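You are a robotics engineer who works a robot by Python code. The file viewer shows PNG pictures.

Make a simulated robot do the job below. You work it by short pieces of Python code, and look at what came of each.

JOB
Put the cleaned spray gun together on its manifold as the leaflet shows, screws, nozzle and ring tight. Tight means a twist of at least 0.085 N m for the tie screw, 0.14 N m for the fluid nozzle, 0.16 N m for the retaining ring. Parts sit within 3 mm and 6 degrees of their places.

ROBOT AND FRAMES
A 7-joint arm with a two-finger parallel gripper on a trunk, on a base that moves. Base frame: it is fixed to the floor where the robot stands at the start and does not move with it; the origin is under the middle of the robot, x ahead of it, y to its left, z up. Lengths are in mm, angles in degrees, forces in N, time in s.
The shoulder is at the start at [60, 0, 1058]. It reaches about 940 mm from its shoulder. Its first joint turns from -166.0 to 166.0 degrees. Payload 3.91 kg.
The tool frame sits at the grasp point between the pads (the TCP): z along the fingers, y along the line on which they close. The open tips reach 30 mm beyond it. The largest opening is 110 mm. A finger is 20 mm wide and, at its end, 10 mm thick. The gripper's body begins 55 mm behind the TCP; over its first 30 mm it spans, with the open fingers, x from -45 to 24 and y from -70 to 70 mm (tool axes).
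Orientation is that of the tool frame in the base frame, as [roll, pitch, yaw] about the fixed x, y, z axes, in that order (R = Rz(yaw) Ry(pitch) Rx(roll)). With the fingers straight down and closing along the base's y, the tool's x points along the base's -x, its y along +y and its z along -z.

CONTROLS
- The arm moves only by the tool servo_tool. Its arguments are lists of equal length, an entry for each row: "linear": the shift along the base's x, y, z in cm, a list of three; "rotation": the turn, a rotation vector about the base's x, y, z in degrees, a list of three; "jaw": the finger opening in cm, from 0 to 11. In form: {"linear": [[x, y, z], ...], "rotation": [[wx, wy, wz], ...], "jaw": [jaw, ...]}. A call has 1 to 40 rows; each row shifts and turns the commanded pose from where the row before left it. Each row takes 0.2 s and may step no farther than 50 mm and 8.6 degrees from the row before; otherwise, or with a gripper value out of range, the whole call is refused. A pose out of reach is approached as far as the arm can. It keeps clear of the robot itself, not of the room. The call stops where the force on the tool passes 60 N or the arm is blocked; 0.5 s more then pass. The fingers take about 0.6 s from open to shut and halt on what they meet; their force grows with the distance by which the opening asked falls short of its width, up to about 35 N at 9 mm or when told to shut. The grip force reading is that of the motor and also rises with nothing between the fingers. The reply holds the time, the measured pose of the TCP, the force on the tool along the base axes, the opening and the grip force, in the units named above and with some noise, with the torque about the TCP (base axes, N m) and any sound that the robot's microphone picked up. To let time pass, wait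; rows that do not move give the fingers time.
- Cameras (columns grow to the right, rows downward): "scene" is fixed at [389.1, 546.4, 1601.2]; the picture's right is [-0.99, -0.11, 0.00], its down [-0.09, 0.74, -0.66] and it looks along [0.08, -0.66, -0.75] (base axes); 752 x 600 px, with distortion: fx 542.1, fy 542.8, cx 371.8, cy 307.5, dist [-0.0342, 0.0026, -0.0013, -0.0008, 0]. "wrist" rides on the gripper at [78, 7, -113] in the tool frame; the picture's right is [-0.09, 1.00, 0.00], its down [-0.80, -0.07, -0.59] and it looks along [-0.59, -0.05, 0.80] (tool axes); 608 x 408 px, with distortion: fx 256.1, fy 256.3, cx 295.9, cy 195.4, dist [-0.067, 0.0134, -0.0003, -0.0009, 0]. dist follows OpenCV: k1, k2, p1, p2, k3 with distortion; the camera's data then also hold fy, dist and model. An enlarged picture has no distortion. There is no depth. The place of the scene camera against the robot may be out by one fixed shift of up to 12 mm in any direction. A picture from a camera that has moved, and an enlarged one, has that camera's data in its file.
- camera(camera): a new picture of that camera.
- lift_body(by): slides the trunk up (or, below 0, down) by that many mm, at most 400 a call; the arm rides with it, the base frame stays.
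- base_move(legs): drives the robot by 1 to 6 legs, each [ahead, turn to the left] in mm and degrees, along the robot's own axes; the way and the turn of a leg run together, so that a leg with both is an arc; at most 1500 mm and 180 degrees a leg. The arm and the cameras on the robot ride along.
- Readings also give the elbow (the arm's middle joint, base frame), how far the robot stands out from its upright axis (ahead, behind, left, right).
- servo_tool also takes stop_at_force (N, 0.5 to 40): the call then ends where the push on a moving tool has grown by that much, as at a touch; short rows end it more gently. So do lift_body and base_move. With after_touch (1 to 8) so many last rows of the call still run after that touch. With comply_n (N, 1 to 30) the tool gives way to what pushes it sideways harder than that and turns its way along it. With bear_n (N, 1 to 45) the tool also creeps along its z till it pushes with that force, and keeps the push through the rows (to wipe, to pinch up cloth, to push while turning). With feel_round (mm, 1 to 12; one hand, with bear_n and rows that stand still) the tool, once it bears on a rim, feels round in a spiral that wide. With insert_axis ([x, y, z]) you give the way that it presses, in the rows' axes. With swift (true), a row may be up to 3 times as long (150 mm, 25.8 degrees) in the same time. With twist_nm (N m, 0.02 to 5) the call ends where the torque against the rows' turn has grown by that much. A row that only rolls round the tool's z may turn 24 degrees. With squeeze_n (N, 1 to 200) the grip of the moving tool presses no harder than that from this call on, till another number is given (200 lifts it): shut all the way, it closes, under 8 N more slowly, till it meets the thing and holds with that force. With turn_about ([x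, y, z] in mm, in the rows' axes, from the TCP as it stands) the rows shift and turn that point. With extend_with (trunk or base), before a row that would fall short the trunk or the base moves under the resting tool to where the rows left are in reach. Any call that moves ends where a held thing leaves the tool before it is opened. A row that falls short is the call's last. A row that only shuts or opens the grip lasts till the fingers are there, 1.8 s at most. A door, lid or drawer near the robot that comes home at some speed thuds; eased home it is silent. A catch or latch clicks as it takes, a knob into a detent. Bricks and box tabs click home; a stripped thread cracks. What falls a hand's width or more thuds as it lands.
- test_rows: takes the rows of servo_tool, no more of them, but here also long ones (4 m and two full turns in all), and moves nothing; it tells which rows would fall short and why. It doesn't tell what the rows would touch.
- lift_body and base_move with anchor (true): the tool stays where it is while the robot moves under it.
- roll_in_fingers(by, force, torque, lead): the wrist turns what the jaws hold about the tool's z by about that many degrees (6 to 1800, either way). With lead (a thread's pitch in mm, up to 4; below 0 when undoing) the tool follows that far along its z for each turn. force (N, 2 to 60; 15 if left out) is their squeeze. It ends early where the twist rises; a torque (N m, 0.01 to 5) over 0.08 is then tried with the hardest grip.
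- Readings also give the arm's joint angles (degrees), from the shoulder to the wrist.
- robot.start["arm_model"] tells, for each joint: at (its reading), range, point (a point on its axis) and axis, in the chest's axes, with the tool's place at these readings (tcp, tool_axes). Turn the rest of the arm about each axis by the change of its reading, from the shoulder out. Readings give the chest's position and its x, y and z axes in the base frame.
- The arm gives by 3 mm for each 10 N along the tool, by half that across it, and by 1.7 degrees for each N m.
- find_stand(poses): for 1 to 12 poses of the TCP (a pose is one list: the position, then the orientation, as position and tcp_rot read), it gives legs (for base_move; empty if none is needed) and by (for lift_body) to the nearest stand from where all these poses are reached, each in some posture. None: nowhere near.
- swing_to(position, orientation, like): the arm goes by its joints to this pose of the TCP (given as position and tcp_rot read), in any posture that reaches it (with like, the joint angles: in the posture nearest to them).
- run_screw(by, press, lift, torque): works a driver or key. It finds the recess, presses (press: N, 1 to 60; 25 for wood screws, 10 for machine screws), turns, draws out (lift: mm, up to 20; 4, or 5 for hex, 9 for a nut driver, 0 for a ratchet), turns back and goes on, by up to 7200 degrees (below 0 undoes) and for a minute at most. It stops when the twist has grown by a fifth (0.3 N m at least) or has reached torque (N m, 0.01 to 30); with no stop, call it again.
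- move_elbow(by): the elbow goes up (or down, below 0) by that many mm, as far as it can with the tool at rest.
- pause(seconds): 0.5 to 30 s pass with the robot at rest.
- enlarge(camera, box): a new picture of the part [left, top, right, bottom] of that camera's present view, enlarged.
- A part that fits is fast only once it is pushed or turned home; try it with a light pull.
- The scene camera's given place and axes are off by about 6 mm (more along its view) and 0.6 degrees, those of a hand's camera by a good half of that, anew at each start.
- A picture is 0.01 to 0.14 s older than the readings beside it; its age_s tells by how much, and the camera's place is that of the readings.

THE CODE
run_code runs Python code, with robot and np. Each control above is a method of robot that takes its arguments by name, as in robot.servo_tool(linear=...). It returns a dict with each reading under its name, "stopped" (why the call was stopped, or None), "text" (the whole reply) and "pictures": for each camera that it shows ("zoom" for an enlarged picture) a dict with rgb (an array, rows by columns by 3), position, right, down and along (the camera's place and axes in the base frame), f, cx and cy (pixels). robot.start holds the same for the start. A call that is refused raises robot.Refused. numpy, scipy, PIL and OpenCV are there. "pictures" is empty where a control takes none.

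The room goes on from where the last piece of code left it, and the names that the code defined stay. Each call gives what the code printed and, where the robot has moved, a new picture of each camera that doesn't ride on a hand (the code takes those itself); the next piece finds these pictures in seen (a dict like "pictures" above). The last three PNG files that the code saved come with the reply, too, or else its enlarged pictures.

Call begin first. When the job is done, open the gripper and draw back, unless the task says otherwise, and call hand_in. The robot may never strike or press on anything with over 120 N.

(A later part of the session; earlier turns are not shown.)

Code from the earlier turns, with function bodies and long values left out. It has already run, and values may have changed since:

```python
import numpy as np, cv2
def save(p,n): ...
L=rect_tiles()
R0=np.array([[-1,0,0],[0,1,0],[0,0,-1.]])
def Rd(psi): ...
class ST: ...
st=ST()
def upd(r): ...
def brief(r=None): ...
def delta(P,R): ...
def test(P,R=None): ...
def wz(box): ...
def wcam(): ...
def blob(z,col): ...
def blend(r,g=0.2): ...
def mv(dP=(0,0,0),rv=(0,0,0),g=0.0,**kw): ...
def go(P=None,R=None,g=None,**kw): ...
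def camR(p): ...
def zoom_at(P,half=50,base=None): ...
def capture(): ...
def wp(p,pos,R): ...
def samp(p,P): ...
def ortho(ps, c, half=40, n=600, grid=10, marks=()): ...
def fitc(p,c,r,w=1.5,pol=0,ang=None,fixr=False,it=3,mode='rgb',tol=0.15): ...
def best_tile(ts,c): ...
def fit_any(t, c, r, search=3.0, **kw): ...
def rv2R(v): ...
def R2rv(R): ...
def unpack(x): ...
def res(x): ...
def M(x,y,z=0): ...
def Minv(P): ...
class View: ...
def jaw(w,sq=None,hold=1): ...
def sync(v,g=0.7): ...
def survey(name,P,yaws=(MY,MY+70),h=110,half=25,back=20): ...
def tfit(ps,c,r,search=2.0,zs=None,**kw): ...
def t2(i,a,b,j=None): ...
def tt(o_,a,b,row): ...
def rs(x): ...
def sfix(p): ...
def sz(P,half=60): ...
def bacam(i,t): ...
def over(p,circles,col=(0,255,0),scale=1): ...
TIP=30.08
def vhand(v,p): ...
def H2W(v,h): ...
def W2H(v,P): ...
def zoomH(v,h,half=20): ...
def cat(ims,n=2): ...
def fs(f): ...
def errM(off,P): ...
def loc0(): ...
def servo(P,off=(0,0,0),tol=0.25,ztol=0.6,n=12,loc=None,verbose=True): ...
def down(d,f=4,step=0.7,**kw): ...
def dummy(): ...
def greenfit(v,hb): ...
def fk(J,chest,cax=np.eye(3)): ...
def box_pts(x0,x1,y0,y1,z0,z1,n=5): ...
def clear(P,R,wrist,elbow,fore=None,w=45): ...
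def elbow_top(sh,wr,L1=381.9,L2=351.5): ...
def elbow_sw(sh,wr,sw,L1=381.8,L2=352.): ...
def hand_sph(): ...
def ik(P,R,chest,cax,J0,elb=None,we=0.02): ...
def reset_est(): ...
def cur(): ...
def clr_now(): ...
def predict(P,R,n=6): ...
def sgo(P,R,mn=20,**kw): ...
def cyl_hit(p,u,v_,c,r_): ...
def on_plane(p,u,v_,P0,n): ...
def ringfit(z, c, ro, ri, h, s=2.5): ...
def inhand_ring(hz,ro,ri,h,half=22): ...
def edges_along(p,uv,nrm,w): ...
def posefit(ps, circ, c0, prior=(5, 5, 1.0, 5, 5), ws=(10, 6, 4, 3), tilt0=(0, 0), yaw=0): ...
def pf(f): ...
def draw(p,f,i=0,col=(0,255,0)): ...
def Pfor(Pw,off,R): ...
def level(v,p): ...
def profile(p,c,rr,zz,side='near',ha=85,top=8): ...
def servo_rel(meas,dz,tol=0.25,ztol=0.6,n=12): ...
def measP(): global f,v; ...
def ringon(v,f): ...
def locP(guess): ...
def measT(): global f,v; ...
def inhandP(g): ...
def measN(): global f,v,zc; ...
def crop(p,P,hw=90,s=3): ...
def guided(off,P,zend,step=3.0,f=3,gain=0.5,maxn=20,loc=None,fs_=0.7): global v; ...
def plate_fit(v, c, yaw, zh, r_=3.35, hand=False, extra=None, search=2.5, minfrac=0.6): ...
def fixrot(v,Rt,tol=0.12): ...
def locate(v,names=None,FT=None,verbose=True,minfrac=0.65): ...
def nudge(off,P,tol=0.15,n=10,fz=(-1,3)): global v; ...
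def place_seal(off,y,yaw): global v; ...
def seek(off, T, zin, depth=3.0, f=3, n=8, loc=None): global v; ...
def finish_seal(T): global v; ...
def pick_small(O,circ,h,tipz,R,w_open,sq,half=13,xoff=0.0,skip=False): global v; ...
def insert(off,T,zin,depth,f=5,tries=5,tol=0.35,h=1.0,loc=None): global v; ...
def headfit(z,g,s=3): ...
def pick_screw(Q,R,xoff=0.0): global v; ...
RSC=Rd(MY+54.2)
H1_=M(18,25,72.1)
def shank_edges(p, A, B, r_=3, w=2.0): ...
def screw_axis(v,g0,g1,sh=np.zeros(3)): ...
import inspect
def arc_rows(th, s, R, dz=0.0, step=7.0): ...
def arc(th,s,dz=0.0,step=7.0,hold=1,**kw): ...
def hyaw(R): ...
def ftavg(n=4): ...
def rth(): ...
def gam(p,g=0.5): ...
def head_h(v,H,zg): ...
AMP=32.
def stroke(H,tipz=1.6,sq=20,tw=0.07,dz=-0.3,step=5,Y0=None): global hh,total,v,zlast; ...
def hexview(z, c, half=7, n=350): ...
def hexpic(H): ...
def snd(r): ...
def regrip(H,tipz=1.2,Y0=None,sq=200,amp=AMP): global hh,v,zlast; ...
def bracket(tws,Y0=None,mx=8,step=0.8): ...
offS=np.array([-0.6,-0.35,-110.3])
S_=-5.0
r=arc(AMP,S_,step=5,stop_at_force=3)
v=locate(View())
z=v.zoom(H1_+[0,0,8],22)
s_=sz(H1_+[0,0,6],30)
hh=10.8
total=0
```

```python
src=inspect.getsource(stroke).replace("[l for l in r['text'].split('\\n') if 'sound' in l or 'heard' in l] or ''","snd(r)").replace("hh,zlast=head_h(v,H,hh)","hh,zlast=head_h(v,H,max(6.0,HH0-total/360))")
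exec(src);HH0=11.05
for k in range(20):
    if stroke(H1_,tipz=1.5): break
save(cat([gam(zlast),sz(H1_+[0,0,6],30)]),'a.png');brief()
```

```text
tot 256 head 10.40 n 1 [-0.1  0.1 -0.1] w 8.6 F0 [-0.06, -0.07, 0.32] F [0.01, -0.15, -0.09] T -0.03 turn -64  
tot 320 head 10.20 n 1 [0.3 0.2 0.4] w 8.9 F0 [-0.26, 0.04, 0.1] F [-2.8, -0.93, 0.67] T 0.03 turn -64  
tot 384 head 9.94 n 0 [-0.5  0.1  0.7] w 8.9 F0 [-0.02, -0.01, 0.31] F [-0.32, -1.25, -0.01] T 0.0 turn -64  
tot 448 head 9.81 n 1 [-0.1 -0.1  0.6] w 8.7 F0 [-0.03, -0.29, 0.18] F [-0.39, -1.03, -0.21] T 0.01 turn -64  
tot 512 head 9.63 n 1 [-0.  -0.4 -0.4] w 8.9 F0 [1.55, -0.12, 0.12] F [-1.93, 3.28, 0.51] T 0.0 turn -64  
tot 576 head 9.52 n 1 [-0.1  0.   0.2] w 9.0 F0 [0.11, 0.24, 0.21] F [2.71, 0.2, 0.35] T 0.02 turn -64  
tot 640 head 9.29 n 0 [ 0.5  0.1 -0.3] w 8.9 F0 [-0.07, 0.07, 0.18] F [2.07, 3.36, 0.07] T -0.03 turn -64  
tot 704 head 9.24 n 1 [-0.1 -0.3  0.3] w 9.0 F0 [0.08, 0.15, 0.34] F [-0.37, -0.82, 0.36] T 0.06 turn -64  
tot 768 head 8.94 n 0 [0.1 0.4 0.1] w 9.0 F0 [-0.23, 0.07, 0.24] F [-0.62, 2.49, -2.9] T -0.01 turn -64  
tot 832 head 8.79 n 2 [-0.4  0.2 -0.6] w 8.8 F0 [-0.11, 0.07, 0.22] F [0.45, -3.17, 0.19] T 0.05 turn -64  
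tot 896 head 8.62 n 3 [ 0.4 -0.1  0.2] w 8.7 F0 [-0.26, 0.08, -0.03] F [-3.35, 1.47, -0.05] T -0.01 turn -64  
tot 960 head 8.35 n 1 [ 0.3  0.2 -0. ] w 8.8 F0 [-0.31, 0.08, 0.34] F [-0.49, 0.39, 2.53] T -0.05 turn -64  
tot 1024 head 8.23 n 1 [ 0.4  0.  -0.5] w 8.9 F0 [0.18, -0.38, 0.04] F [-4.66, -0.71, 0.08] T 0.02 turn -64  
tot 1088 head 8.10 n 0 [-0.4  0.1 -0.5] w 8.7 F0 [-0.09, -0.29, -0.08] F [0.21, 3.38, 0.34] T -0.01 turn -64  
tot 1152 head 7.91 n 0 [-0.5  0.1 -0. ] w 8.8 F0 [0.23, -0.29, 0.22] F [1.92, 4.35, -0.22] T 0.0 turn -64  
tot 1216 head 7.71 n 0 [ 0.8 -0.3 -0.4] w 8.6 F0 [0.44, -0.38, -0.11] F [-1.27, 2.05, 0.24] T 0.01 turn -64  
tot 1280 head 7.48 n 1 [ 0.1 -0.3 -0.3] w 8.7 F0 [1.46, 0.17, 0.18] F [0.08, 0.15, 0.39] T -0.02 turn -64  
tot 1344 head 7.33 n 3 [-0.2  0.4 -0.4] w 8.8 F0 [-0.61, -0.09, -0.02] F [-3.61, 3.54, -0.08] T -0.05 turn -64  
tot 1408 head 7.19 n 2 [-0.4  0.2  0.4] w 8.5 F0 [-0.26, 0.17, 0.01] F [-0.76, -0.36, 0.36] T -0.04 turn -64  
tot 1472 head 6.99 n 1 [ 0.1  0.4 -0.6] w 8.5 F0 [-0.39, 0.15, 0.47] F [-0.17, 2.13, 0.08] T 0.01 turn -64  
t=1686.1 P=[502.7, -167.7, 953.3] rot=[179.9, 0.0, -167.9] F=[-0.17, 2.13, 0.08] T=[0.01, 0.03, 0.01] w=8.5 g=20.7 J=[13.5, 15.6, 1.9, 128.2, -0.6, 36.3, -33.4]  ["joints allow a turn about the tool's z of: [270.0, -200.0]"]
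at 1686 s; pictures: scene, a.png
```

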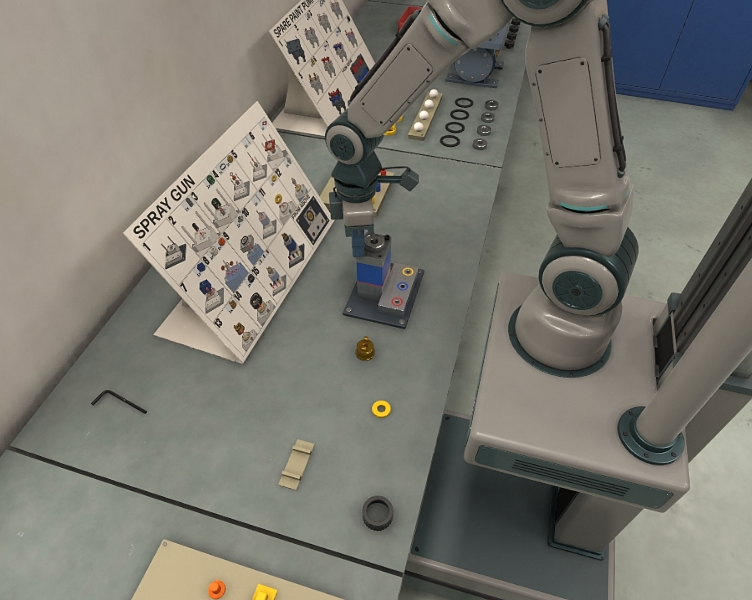

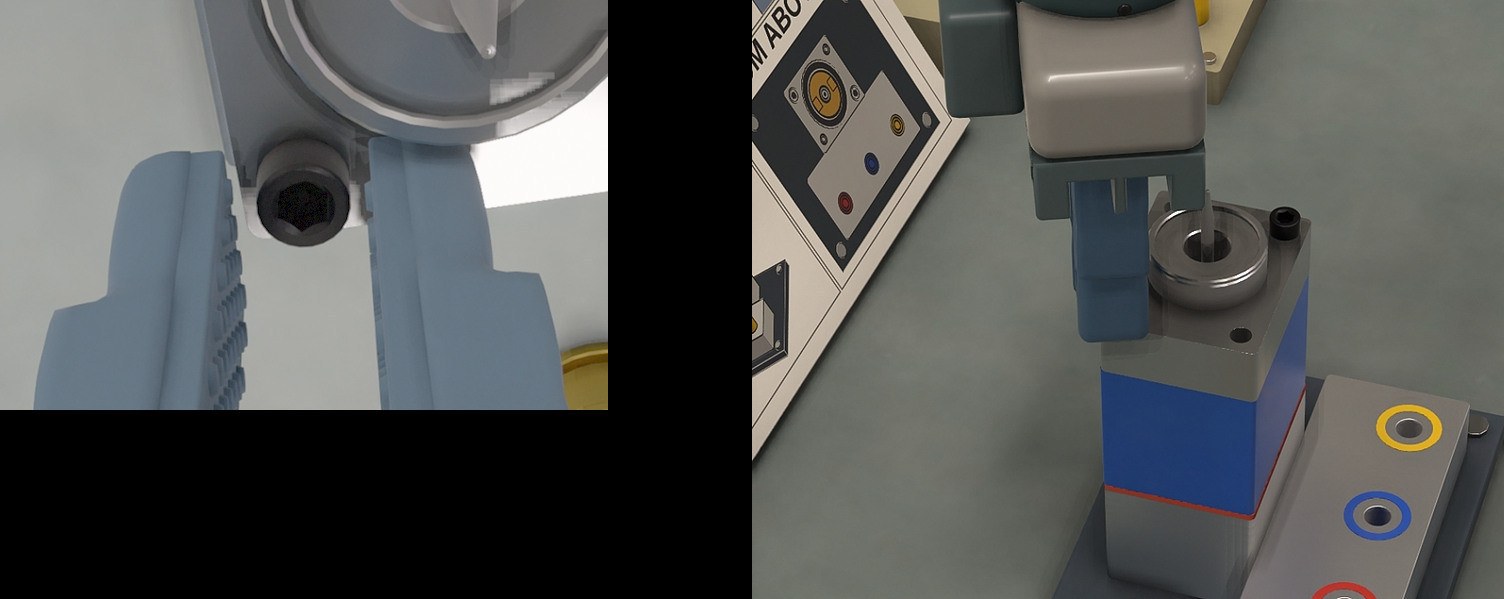

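```python
for k in range(8):
    if stroke(H1_,tipz=1.2,step=2,tw=0.07,sq=200,dz=-0.2): break
brief();print(rth(),total)
save(cat([gam(zlast),sz(H1_+[0,0,6],30)]),'a.png')
```

```text
tot 1536 head 6.83 n 1 [ 0.4  0.4 -0.4] w 8.4 F0 [-0.7, -0.29, 0.16] F [-0.54, -1.12, 0.08] T -0.01 turn -64  
tot 1600 head 4.91 n 4 [ 1.2 -0.   0.5] w 8.6 F0 [0.78, -0.36, 0.29] F [-2.7, -0.6, 0.45] T 0.04 turn -64  
tot 1664 head 6.66 n 0 [0.4 0.2 0.5] w 8.7 F0 [-0.71, 1.01, 0.03] F [-2.74, 0.0, 0.49] T 0.05 turn -64  
tot 1728 head 6.44 n 1 [-0.3  0.2 -0.3] w 8.6 F0 [-0.48, -0.22, 0.26] F [-0.46, -1.2, 3.07] T 0.03 turn -64  
tot 1792 head 6.24 n 0 [-0.5 -0.1  0.2] w 8.3 F0 [-0.51, 0.18, 0.03] F [0.1, 0.8, -0.4] T -0.05 turn -37 stopped in row 19: the torque grew by the amount asked; the commanded pose is now the measured one 
t=1752.8 P=[500.7, -166.2, 952.1] rot=[180.0, 0.2, -141.0] F=[0.1, 0.8, -0.4] T=[0.01, -0.02, -0.05] w=8.3 g=35.1 J=[18.3, 15.6, 7.4, 128.6, -3.0, 35.8, -57.7] STOP:stopped in row 19: the torque grew by the amount asked; the commanded pose is now the measured one ["joints allow a turn about the tool's z of: [290.0, -170.0]", 'stopped in row 19: the torque grew by the amount asked; the commanded pose is now the measured one']
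-4.85999975685327 1828.7877798259253
at 1753 s; pictures: scene, a.png
```

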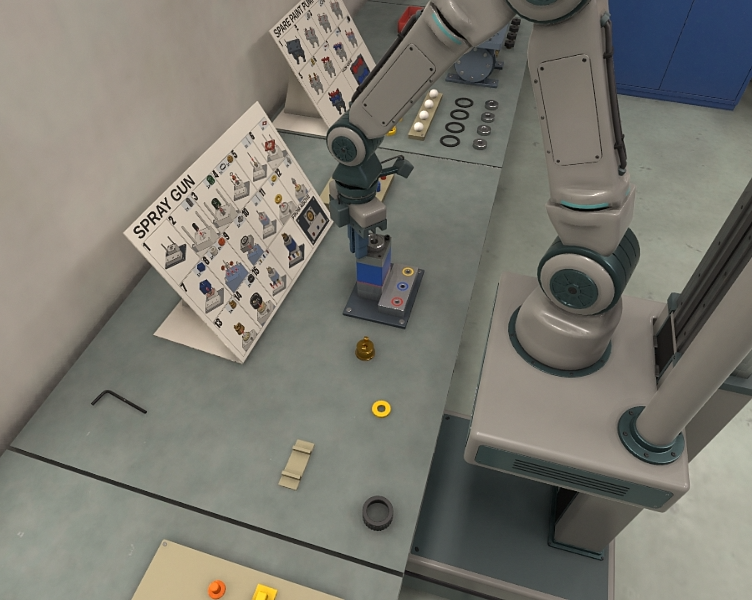

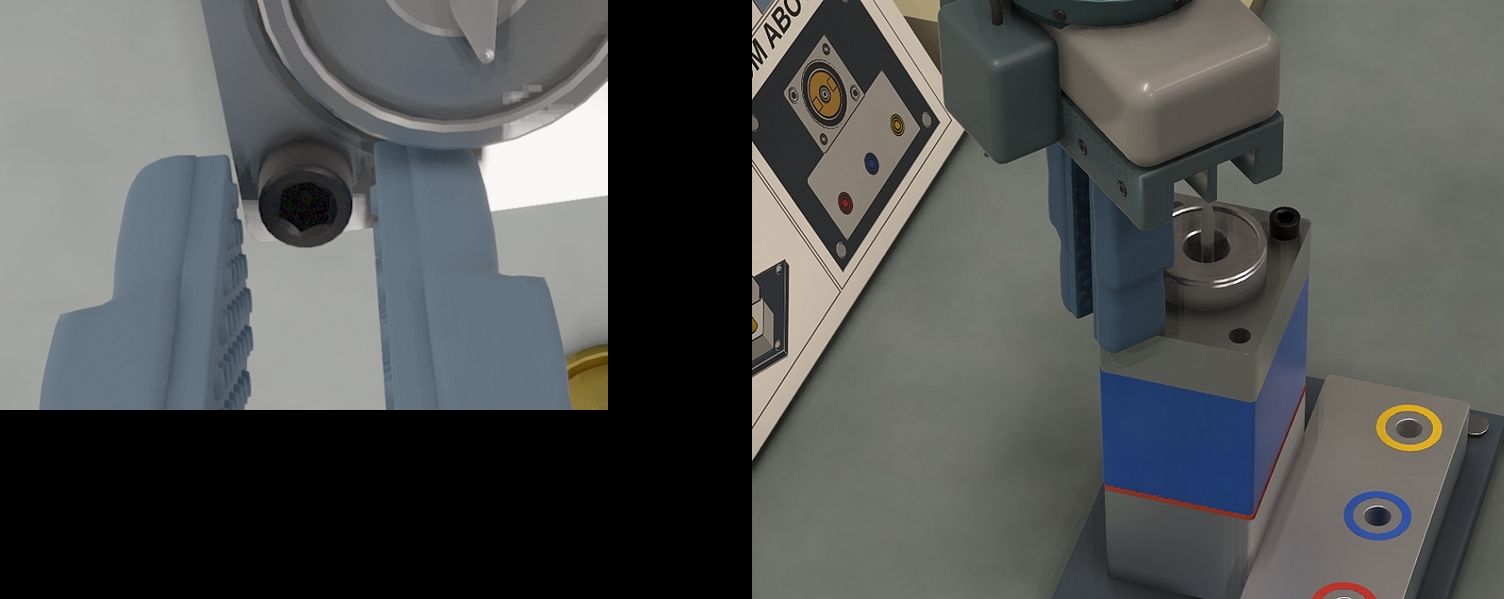

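```python
def tighten(H,tw,mx=64,step=0.9,Y0=None):
    # turn slowly until the twist stop; regrip when the stroke is used up
    global total
    Y0=hyaw(RSC) if Y0 is None else Y0;done=0
    while done<mx-1:
        y0=((hyaw(st.CR)-Y0)+180)%360-180
        if y0<-AMP+6: regrip(H);y0=AMP
        robot.pause(seconds=2.0)
        th=max(-AMP-y0,-(mx-done),-step*38)
        r=arc(th,S_,step=step,twist_nm=tw,hold=0);d=-(((hyaw(st.CR)-Y0)+180)%360-180-y0);done+=d;total+=d
        print(tw,'turned %.1f tot %.0f'%(d,total),'STOP' if r['stopped'] else 'ran',r['ft_torque'],r['force'],snd(r))
        if r['stopped']: st.C=st.P.copy();return True
    return False
st.C=st.P.copy();ims=[hexpic(H1_)]
for tw in (0.07,0.09,0.10,0.11,0.12,0.13,0.14):
    ok=tighten(H1_,tw,mx=40);ims.append(hexpic(H1_))
    if total>1900: break
save(cat(ims,4),'a.png')
```

```text
0.07 turned 3.9 tot 1833 STOP [0.01, -0.02, -0.05] [-0.5, 0.0, -0.2] 
0.09 turned 23.2 tot 1856 ran [0.1, -0.09, 0.04] [2.9, 6.0, -1.2] 
head 6.14 [ 0.3 -0.3  0.1] 8.2 [0.23, -0.12, 0.39]
0.09 turned 1.0 tot 1857 STOP [0.04, -0.01, -0.02] [0.3, -0.1, -0.3] 
0.1 turned 8.3 tot 1865 STOP [0.01, -0.06, -0.06] [0.8, 1.3, -0.1] 
0.11 turned 34.2 tot 1899 ran [0.03, 0.04, 0.04] [-2.9, 3.2, -0.3] 
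0.11 turned 5.8 tot 1905 ran [0.13, 0.07, 0.05] [-3.2, 1.6, 0.5]
at 1804 s; pictures: scene, a.png
```

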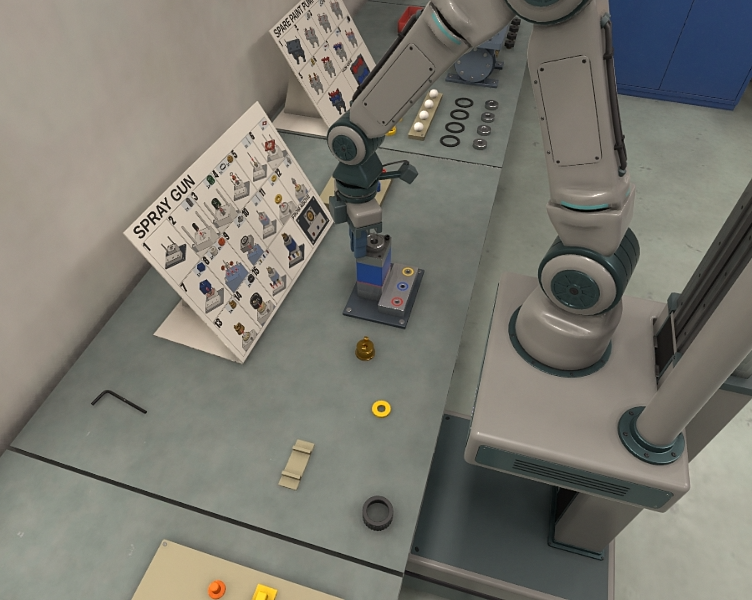

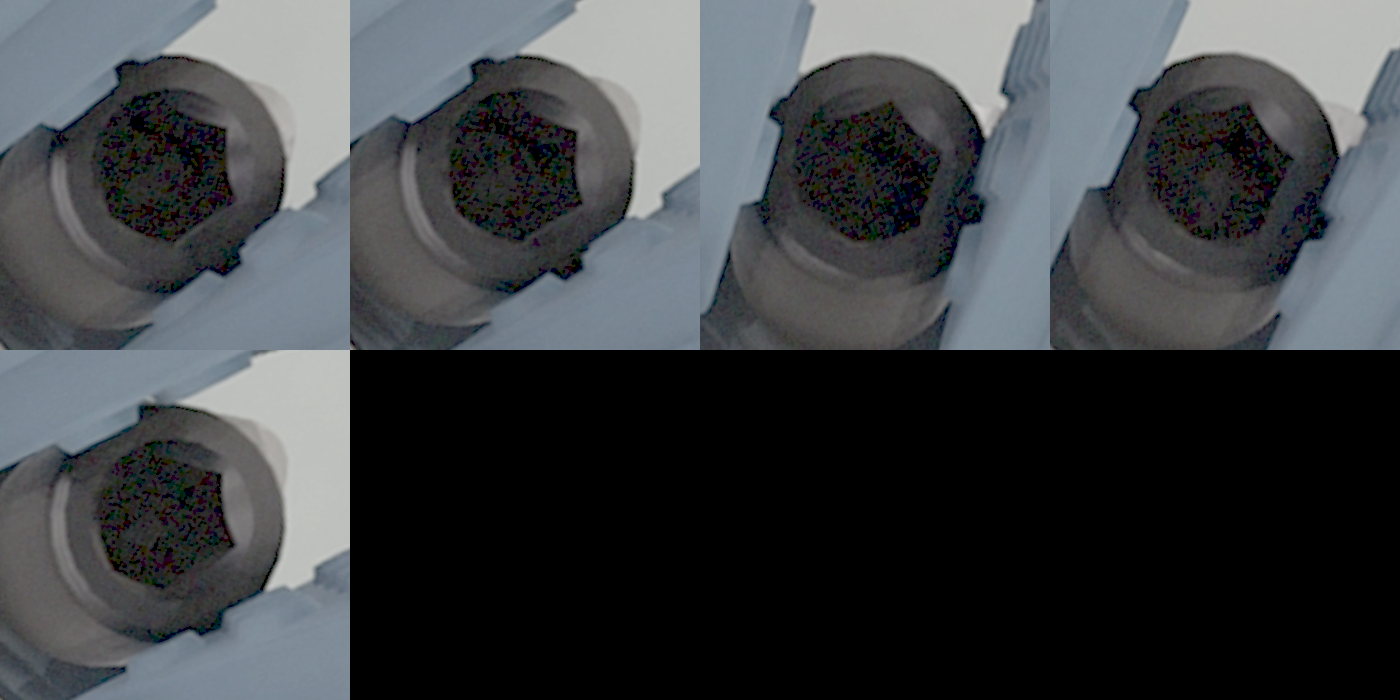

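```python
jaw(14,sq=200,hold=2)
r=arc(-rth(),S_,step=8,hold=1)
S_=0.0;AMP=12.
v=servo(H1_+[0,0,1.2],(0,-0.1,-TIP),tol=0.5,ztol=0.6,n=5)
regrip(H1_,amp=AMP);ims=[hexpic(H1_)]
print(bracket([0.08,0.10,0.11,0.12,0.13,0.14,0.15],mx=6));ims.append(hexpic(H1_));print(rth())
save(cat(ims,4),'a.png')
```

```text
servo [[-3.94, -2.53, 0.99], [-0.76, -0.17, -0.02], [0.2, -0.14, 0.09]] n 5
head 5.75 [-0.4  0.1  0.3] 8.5 [-0.35, 0.15, 0.17]
0.08 T0 -0.02 turned -6.0 STOP [-0.04, -0.02, 0.03] [0.7, -0.7, 0.4] 
0.1 T0 0.0 turned -6.0 ran [0.0, 0.03, 0.05] [-1.1, 1.4, 0.3] 
0.1
0.13891088879880442
at 1825 s; pictures: scene, a.png
```

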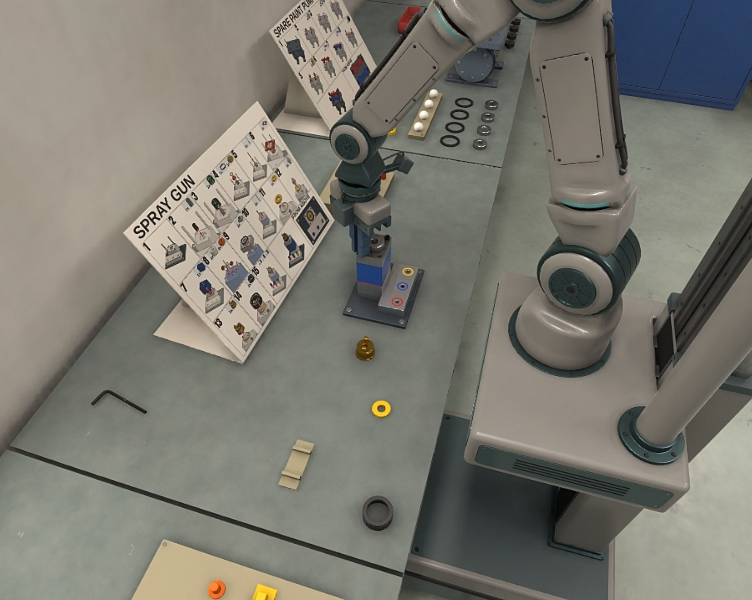

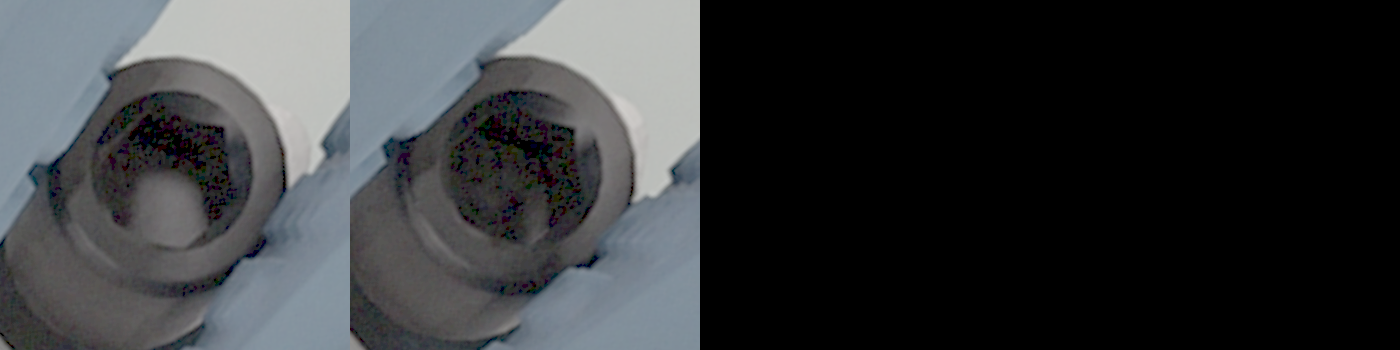

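```python
brief()
print(type(L), L.shape if hasattr(L,'shape') else L.keys())
im=L if hasattr(L,'shape') else L['rgb']
s=1800/max(im.shape[:2]);save(cv2.resize(im,None,fx=s,fy=s,interpolation=cv2.INTER_AREA),'a.png')
save(cat([sz((875,115,800),70),sz((557,195,805),60)]),'b.png')
```

```text
t=1825.3 P=[498.1, -168.6, 951.6] rot=[179.8, 0.7, -135.8] F=[-1.1, 1.4, 0.3] T=[0.0, 0.03, 0.05] w=8.3 g=34.4 J=[20.4, 15.3, 8.7, 129.0, -2.6, 35.7, -64.2]  ["joints allow a turn about the tool's z of: [300.0, -170.0]"]
<class 'numpy.ndarray'> (1650, 2400, 3)
at 1825 s; pictures: a.png, b.png
```

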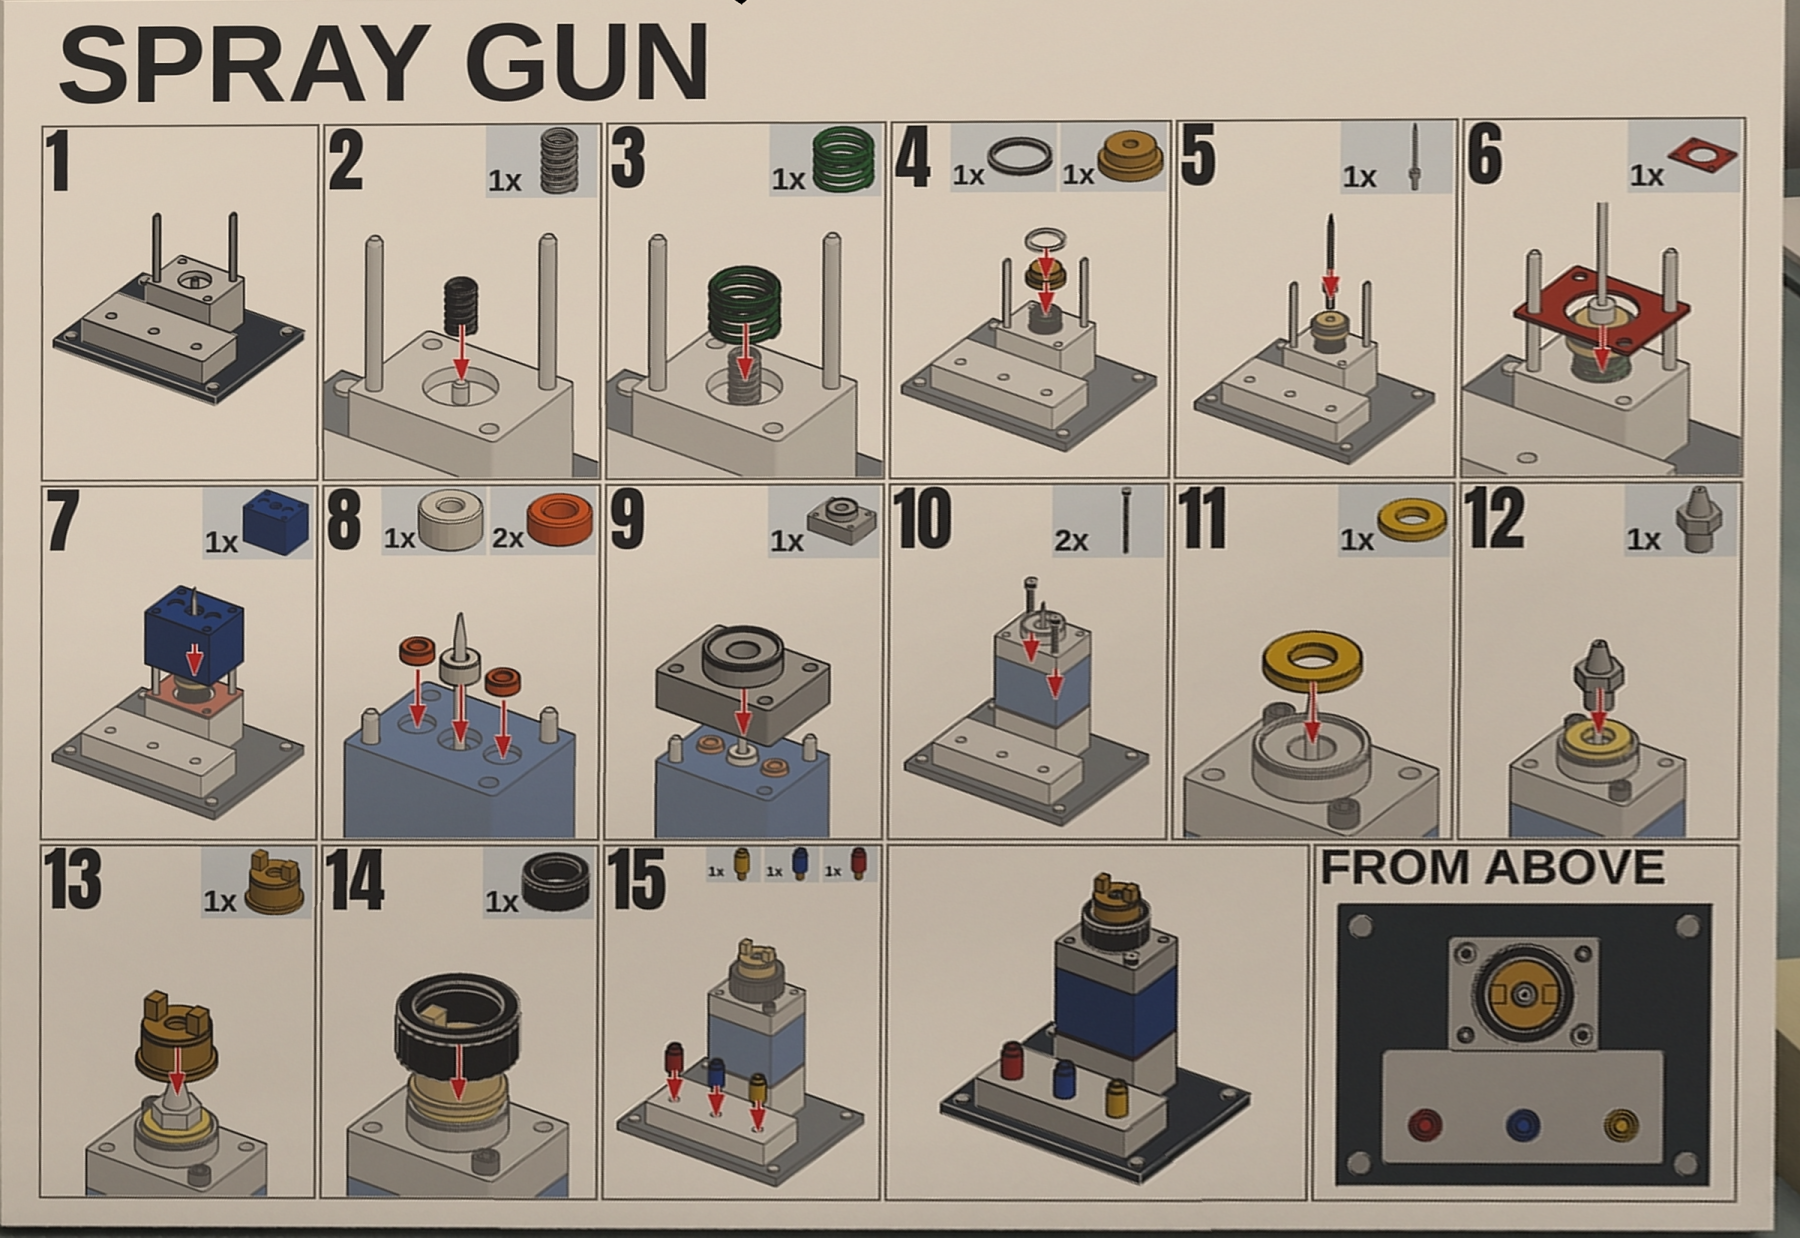

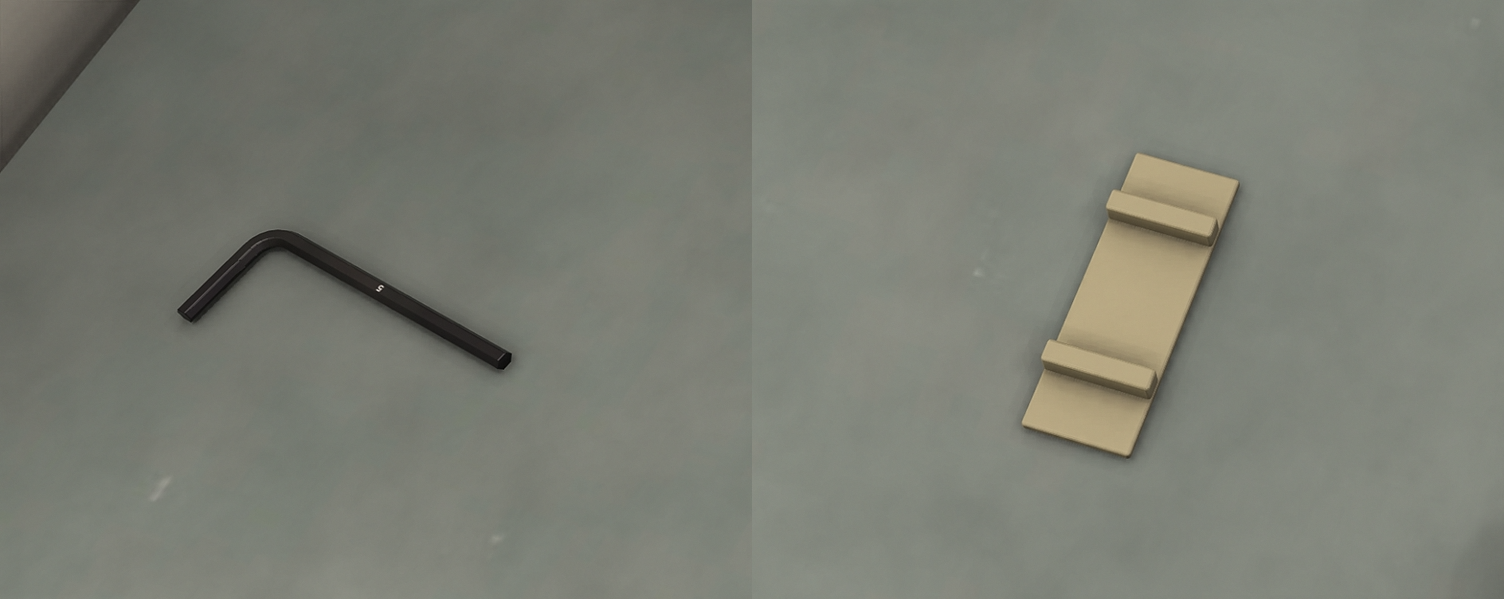

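```python
def hexpic2(H,n=3):
    v=loc0();acc=0
    for i in range(n):
        z=v.zoom(H+[0,0,6],6);acc=acc+hexview(z,H+[0,0,5.6],half=5.5,n=330).astype(float)
    g=cv2.GaussianBlur((acc/n).mean(2),(0,0),1.5);g=np.clip((g/60)**0.6*255,0,255).astype(np.uint8)
    im=np.dstack([g]*3).copy()
    for a in range(0,360,10):
        c,s=np.cos(np.radians(a)),np.sin(np.radians(a));r0=125 if a%30 else 110
        cv2.line(im,(int(165+r0*c),int(165-r0*s)),(int(165+135*c),int(165-135*s)),(255,0,0) if a%90==0 else (0,255,0),1)
    return im
def squareup(Y=None):
    v=loc0();Rt=Rd(hyaw(v.R) if Y is None else Y);return fixrot(v,Rt)
jaw(14,sq=200,hold=2);print(squareup(hyaw(RSC)))
ims=[]
for k in range(3):
    regrip(H1_,amp=AMP,tipz=0.9);ims.append(hexpic2(H1_))
    for j in range(3):
        r=arc(-8,S_,step=2,twist_nm=0.13,hold=0);print('  ',round(rth(),1),'STOP' if r['stopped'] else 'ran',r['ft_torque'],r['force'],r['gripper_force'],snd(r))
        if r['stopped']: st.C=st.P.copy();break
        robot.pause(seconds=1.5)
    if r['stopped']: break
ims.append(hexpic2(H1_));save(cat(ims,4),'a.png')
```

```text
[-0.5   0.35 -0.34]
head 5.78 [ 0.3 -0.2  0.3] 9.0 [-0.03, -0.49, 0.23]
   4.0 ran [0.01, 0.0, 0.12] [0.4, -0.6, -0.5] 35.2 
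   -4.0 ran [0.06, 0.01, -0.02] [-4.0, 1.7, -2.9] 34.5 
   -12.0 ran [0.03, 0.04, 0.08] [-0.1, 0.6, -5.0] 35.4 
head 5.80 [ 0.6  0.1 -0.6] 8.7 [-0.6, 0.49, 0.54]
   4.0 ran [-0.06, 0.05, 0.03] [-0.5, -2.6, 3.4] 34.9 
   -4.0 ran [-0.08, 0.11, -0.01] [-1.7, -2.3, 5.2] 35.3 
   -12.0 ran [-0.04, 0.02, 0.14] [0.1, 0.1, 3.1] 35.3 
head 5.71 [-0.5 -0.2 -0.3] 8.8 [0.16, -0.16, 0.02]
   4.0 ran [-0.01, 0.03, 0.07] [-0.2, 0.5, 3.3] 35.3 
   -4.0 ran [0.02, -0.03, 0.05] [1.7, 0.5, 2.4] 34.9 
   -12.0 ran [0.0, 0.01, 0.1] [-0.4, -0.1, 0.3] 34.8
at 1862 s; pictures: scene, a.png
```

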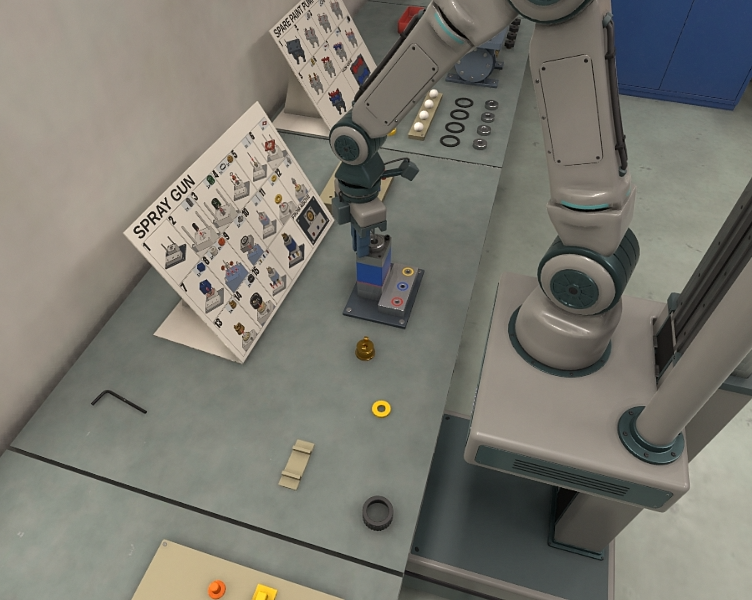

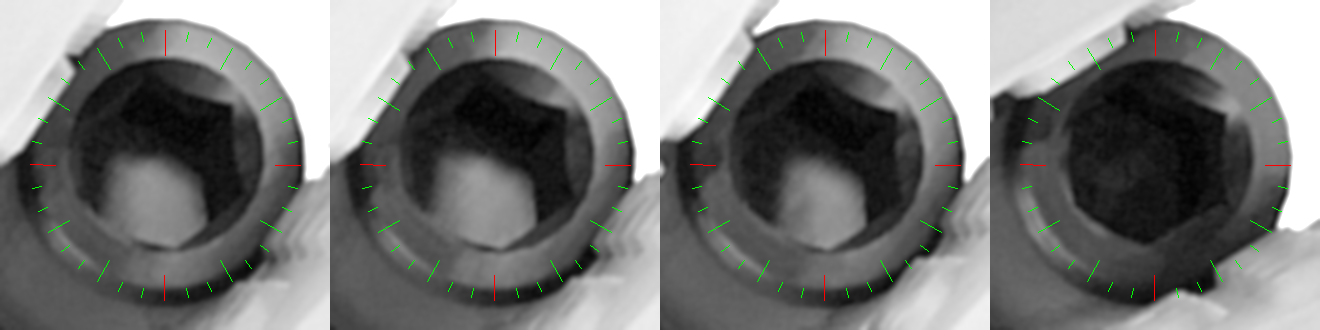

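```python
def curve(H,n,d=1.5,tipz=0.9):
    regrip(H,amp=AMP,tipz=tipz);a=hexpic2(H);out=[]
    for j in range(n):
        r=arc(-d,S_,step=d,hold=0);Fh=R0@st.R.T@np.array(r['force'])
        out.append((rth(),r['ft_torque'][2]-S_*1e-3*Fh[1],r['width'],r['force'][2],Fh[0],Fh[1]))
        if snd(r): print(snd(r))
    o=np.array(out);print('T',o[:,1].round(2).tolist());print('w',o[:,2].tolist());print('Fz',o[:,3].tolist());print('Fx',o[:,4].round(1).tolist());print('mean',o[1:,1].mean().round(3))
    return a,o
a1,o1=curve(H1_,16)
a2,o2=curve(H1_,16,tipz=0.5)
save(cat([a1,a2,hexpic2(H1_)],3),'a.png')
```

```text
head 5.68 [ 0.4  0.1 -0.1] 8.7 [-0.2, 0.13, 0.36]
T [0.03, 0.07, 0.08, 0.07, 0.02, 0.05, 0.05, 0.02, 0.09, 0.05, 0.04, 0.06, 0.05, 0.06, 0.09, 0.07]
w [8.7, 8.8, 8.8, 8.8, 8.8, 8.7, 8.7, 8.7, 8.7, 8.3, 8.2, 8.6, 8.6, 8.6, 8.6, 8.6]
Fz [-0.5, 0.0, -1.8, -0.4, -0.3, 3.7, 3.1, -0.2, 0.1, 0.2, 1.3, 0.1, 0.5, 0.7, 4.5, -0.6]
Fx [1.7, -0.4, -1.0, -2.1, -1.9, -0.7, 0.1, 0.4, -0.3, 2.2, 0.9, 0.4, 1.2, -0.5, 0.5, -0.4]
mean 0.058
head 5.77 [-0.6 -0.3 -0.2] 8.7 [0.3, -0.36, 0.15]
T [0.08, 0.09, 0.08, 0.04, 0.04, 0.05, 0.07, 0.04, 0.07, 0.03, 0.07, 0.07, 0.05, 0.07, 0.1, 0.02]
w [8.7, 8.7, 8.7, 8.8, 8.8, 8.8, 8.8, 8.8, 8.7, 8.7, 8.7, 8.4, 8.3, 8.5, 8.5, 8.5]
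Fz [0.4, -0.2, -0.5, -3.3, -2.3, -0.6, -0.5, 0.1, 0.5, 0.3, 3.1, 0.1, 3.0, 2.6, 0.1, 0.3]
Fx [-0.5, 0.8, 2.3, -0.2, 0.8, 0.1, -0.2, -0.1, 1.9, 1.5, -0.1, -0.9, -0.1, 0.7, -0.2, -0.2]
mean 0.059
at 1888 s; pictures: scene, a.png
```

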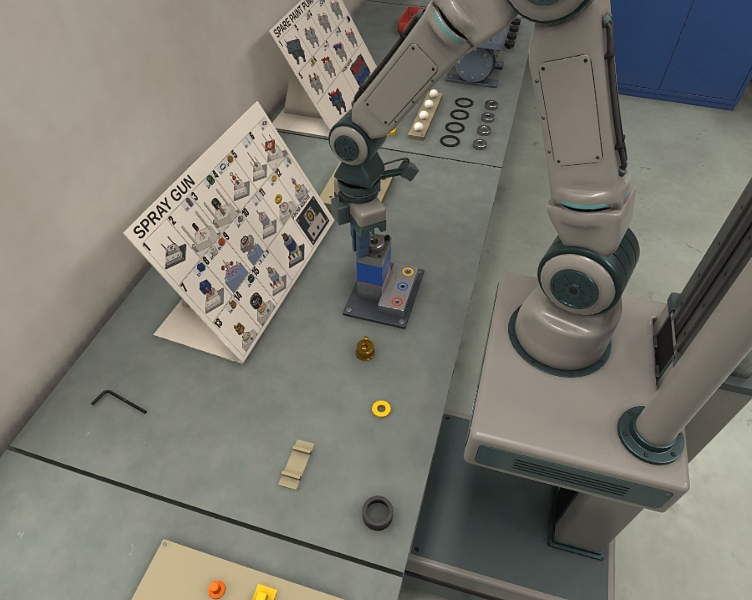

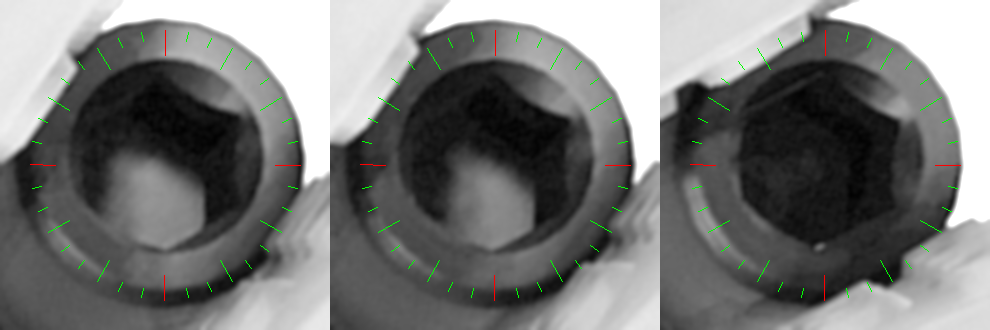

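```python
def set_s(H,s,amp):
    global S_,AMP,v
    jaw(14,sq=200,hold=2)
    if abs(rth())>0.5: arc(-rth(),S_,step=8,hold=1)
    S_=s;AMP=amp;v=servo(H+[0,0,1.0],(s,-0.1,-TIP),tol=0.6,ztol=0.6,n=4,verbose=False)
set_s(H1_,-5.,30.)
a1,o1=curve(H1_,20);b1=hexpic2(H1_)
set_s(H1_,-7.5,30.)
a2,o2=curve(H1_,20);b2=hexpic2(H1_)
save(cat([a1,b1,a2,b2],4),'a.png')
```

```text
head 6.02 [ 0.1 -0.1 -0.4] 8.6 [-0.48, 0.16, 0.18]
T [0.11, 0.08, 0.08, 0.08, 0.13, 0.07, 0.11, 0.11, 0.11, 0.13, 0.13, 0.06, 0.07, 0.12, 0.09, 0.11, 0.13, 0.1, 0.15, 0.1]
w [8.6, 8.6, 8.6, 8.6, 8.7, 8.7, 8.7, 8.7, 8.7, 8.7, 8.7, 8.7, 8.7, 8.7, 8.6, 8.6, 8.6, 8.6, 8.6, 8.6]
Fz [0.7, -0.2, 0.0, 0.4, 1.1, -0.1, 0.4, 0.6, 4.0, 3.6, 0.1, 1.2, 0.6, 0.3, 0.9, 3.8, -0.1, 3.2, 2.3, 2.4]
Fx [-0.1, 0.2, -0.4, -0.6, -1.3, -0.4, 0.3, 1.1, 1.2, 0.4, 0.2, -1.4, -0.2, -0.4, 0.2, 2.2, 0.2, 0.4, 0.7, -0.3]
mean 0.103
head 5.99 [0.3 0.1 0.1] 8.5 [-0.36, 0.08, 0.35]
T [0.07, 0.08, 0.11, 0.1, 0.11, 0.09, 0.07, 0.11, 0.11, 0.06, 0.04, 0.1, 0.1, 0.06, 0.1, 0.1, 0.05, 0.14, 0.11, 0.13]
w [8.5, 8.5, 8.5, 8.5, 8.5, 8.5, 8.5, 8.5, 8.5, 8.6, 8.6, 8.7, 8.7, 8.7, 8.7, 8.7, 8.5, 8.5, 8.5, 8.5]
Fz [0.3, -0.3, -2.9, -0.1, -0.2, 0.8, 0.7, 0.5, 0.2, -0.2, -0.1, -1.1, 0.1, 1.6, 0.2, 0.5, 0.2, 0.5, 2.7, -1.0]
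Fx [0.1, 2.1, 0.5, 1.7, -2.3, -2.6, -2.8, -2.6, -1.5, -1.6, -2.3, -1.8, -0.7, -0.4, -2.5, -2.0, -1.3, -2.2, -1.1, 0.3]
mean 0.094
at 1926 s; pictures: scene, a.png
```

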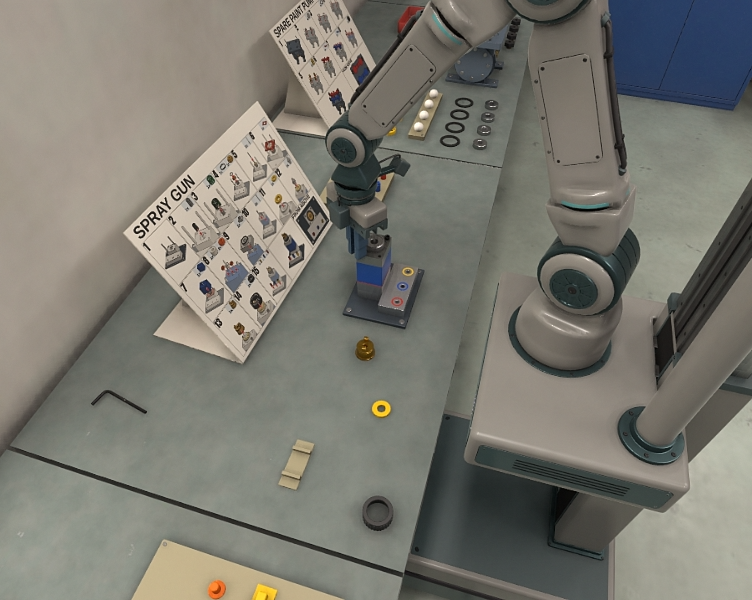

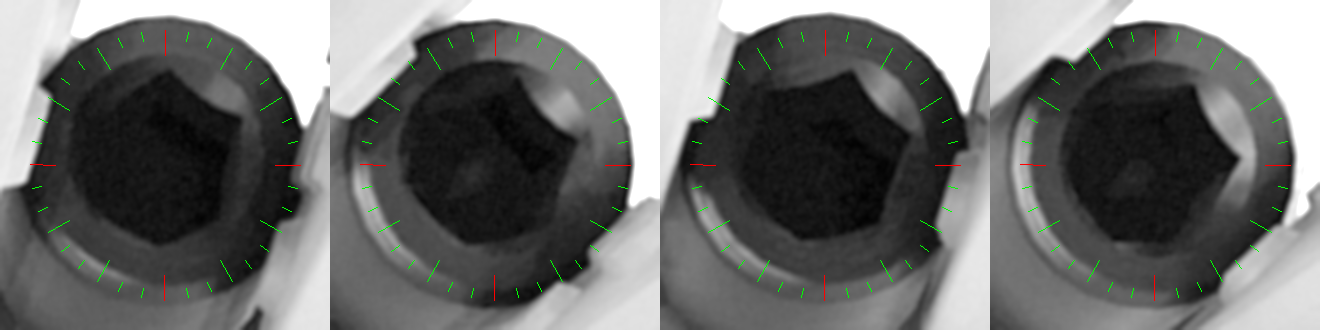

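```python
set_s(H1_,-5.,31.)
ims=[]
for k in range(3):
    regrip(H1_,amp=AMP,tipz=0.8);ims.append(hexpic2(H1_))
    r=arc(-2*AMP,S_,step=2,twist_nm=0.16,hold=0);print('  ',round(rth(),1),'STOP' if r['stopped'] else 'ran',r['ft_torque'],r['force'],r['gripper_force'],snd(r))
    if r['stopped']: st.C=st.P.copy();break
a1,o1=curve(H1_,12);ims+=[a1,hexpic2(H1_)]
print(bracket([0.10,0.11,0.12,0.13,0.14,0.15],mx=6));ims.append(hexpic2(H1_))
save(cat(ims,3),'a.png')
```

```text
head 5.93 [ 0.2 -0.  -0.2] 8.7 [0.19, -0.03, 0.2]
   -31.0 ran [0.05, 0.05, 0.04] [-1.5, 2.4, -0.6] 34.8 
head 5.84 [ 0.2  0.3 -0.1] 8.5 [-0.17, 0.39, 0.35]
   -30.9 ran [0.12, 0.02, 0.09] [-1.4, 3.4, -0.5] 35.2 
head 5.93 [ 0.1  0.2 -0.3] 8.8 [-1.08, 0.12, 0.14]
   -19.0 STOP [-0.01, 0.0, -0.02] [0.0, 0.5, 0.9] 35.4 
head 5.86 [-0.2 -0.3  0.2] 8.7 [-0.1, -0.18, 0.5]
T [0.11, 0.1, 0.08, 0.07, 0.05, 0.05, 0.07, 0.04, 0.07, 0.01, 0.03, 0.09]
w [8.7, 8.7, 8.7, 8.7, 8.7, 8.7, 8.7, 8.7, 8.7, 8.7, 8.7, 8.6]
Fz [0.3, 0.1, -0.2, -0.2, 3.2, 2.7, 2.5, 2.8, 0.5, 0.7, 0.0, 0.3]
Fx [-0.6, 0.3, 1.4, 1.1, 1.9, 1.3, 0.2, 0.9, 0.3, 0.7, 0.3, -0.4]
mean 0.06
0.1 T0 -0.03 turned -6.0 ran [-0.01, -0.03, 0.04] [-0.1, -0.1, 0.0] 
0.1
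at 1987 s; pictures: scene, a.png
```

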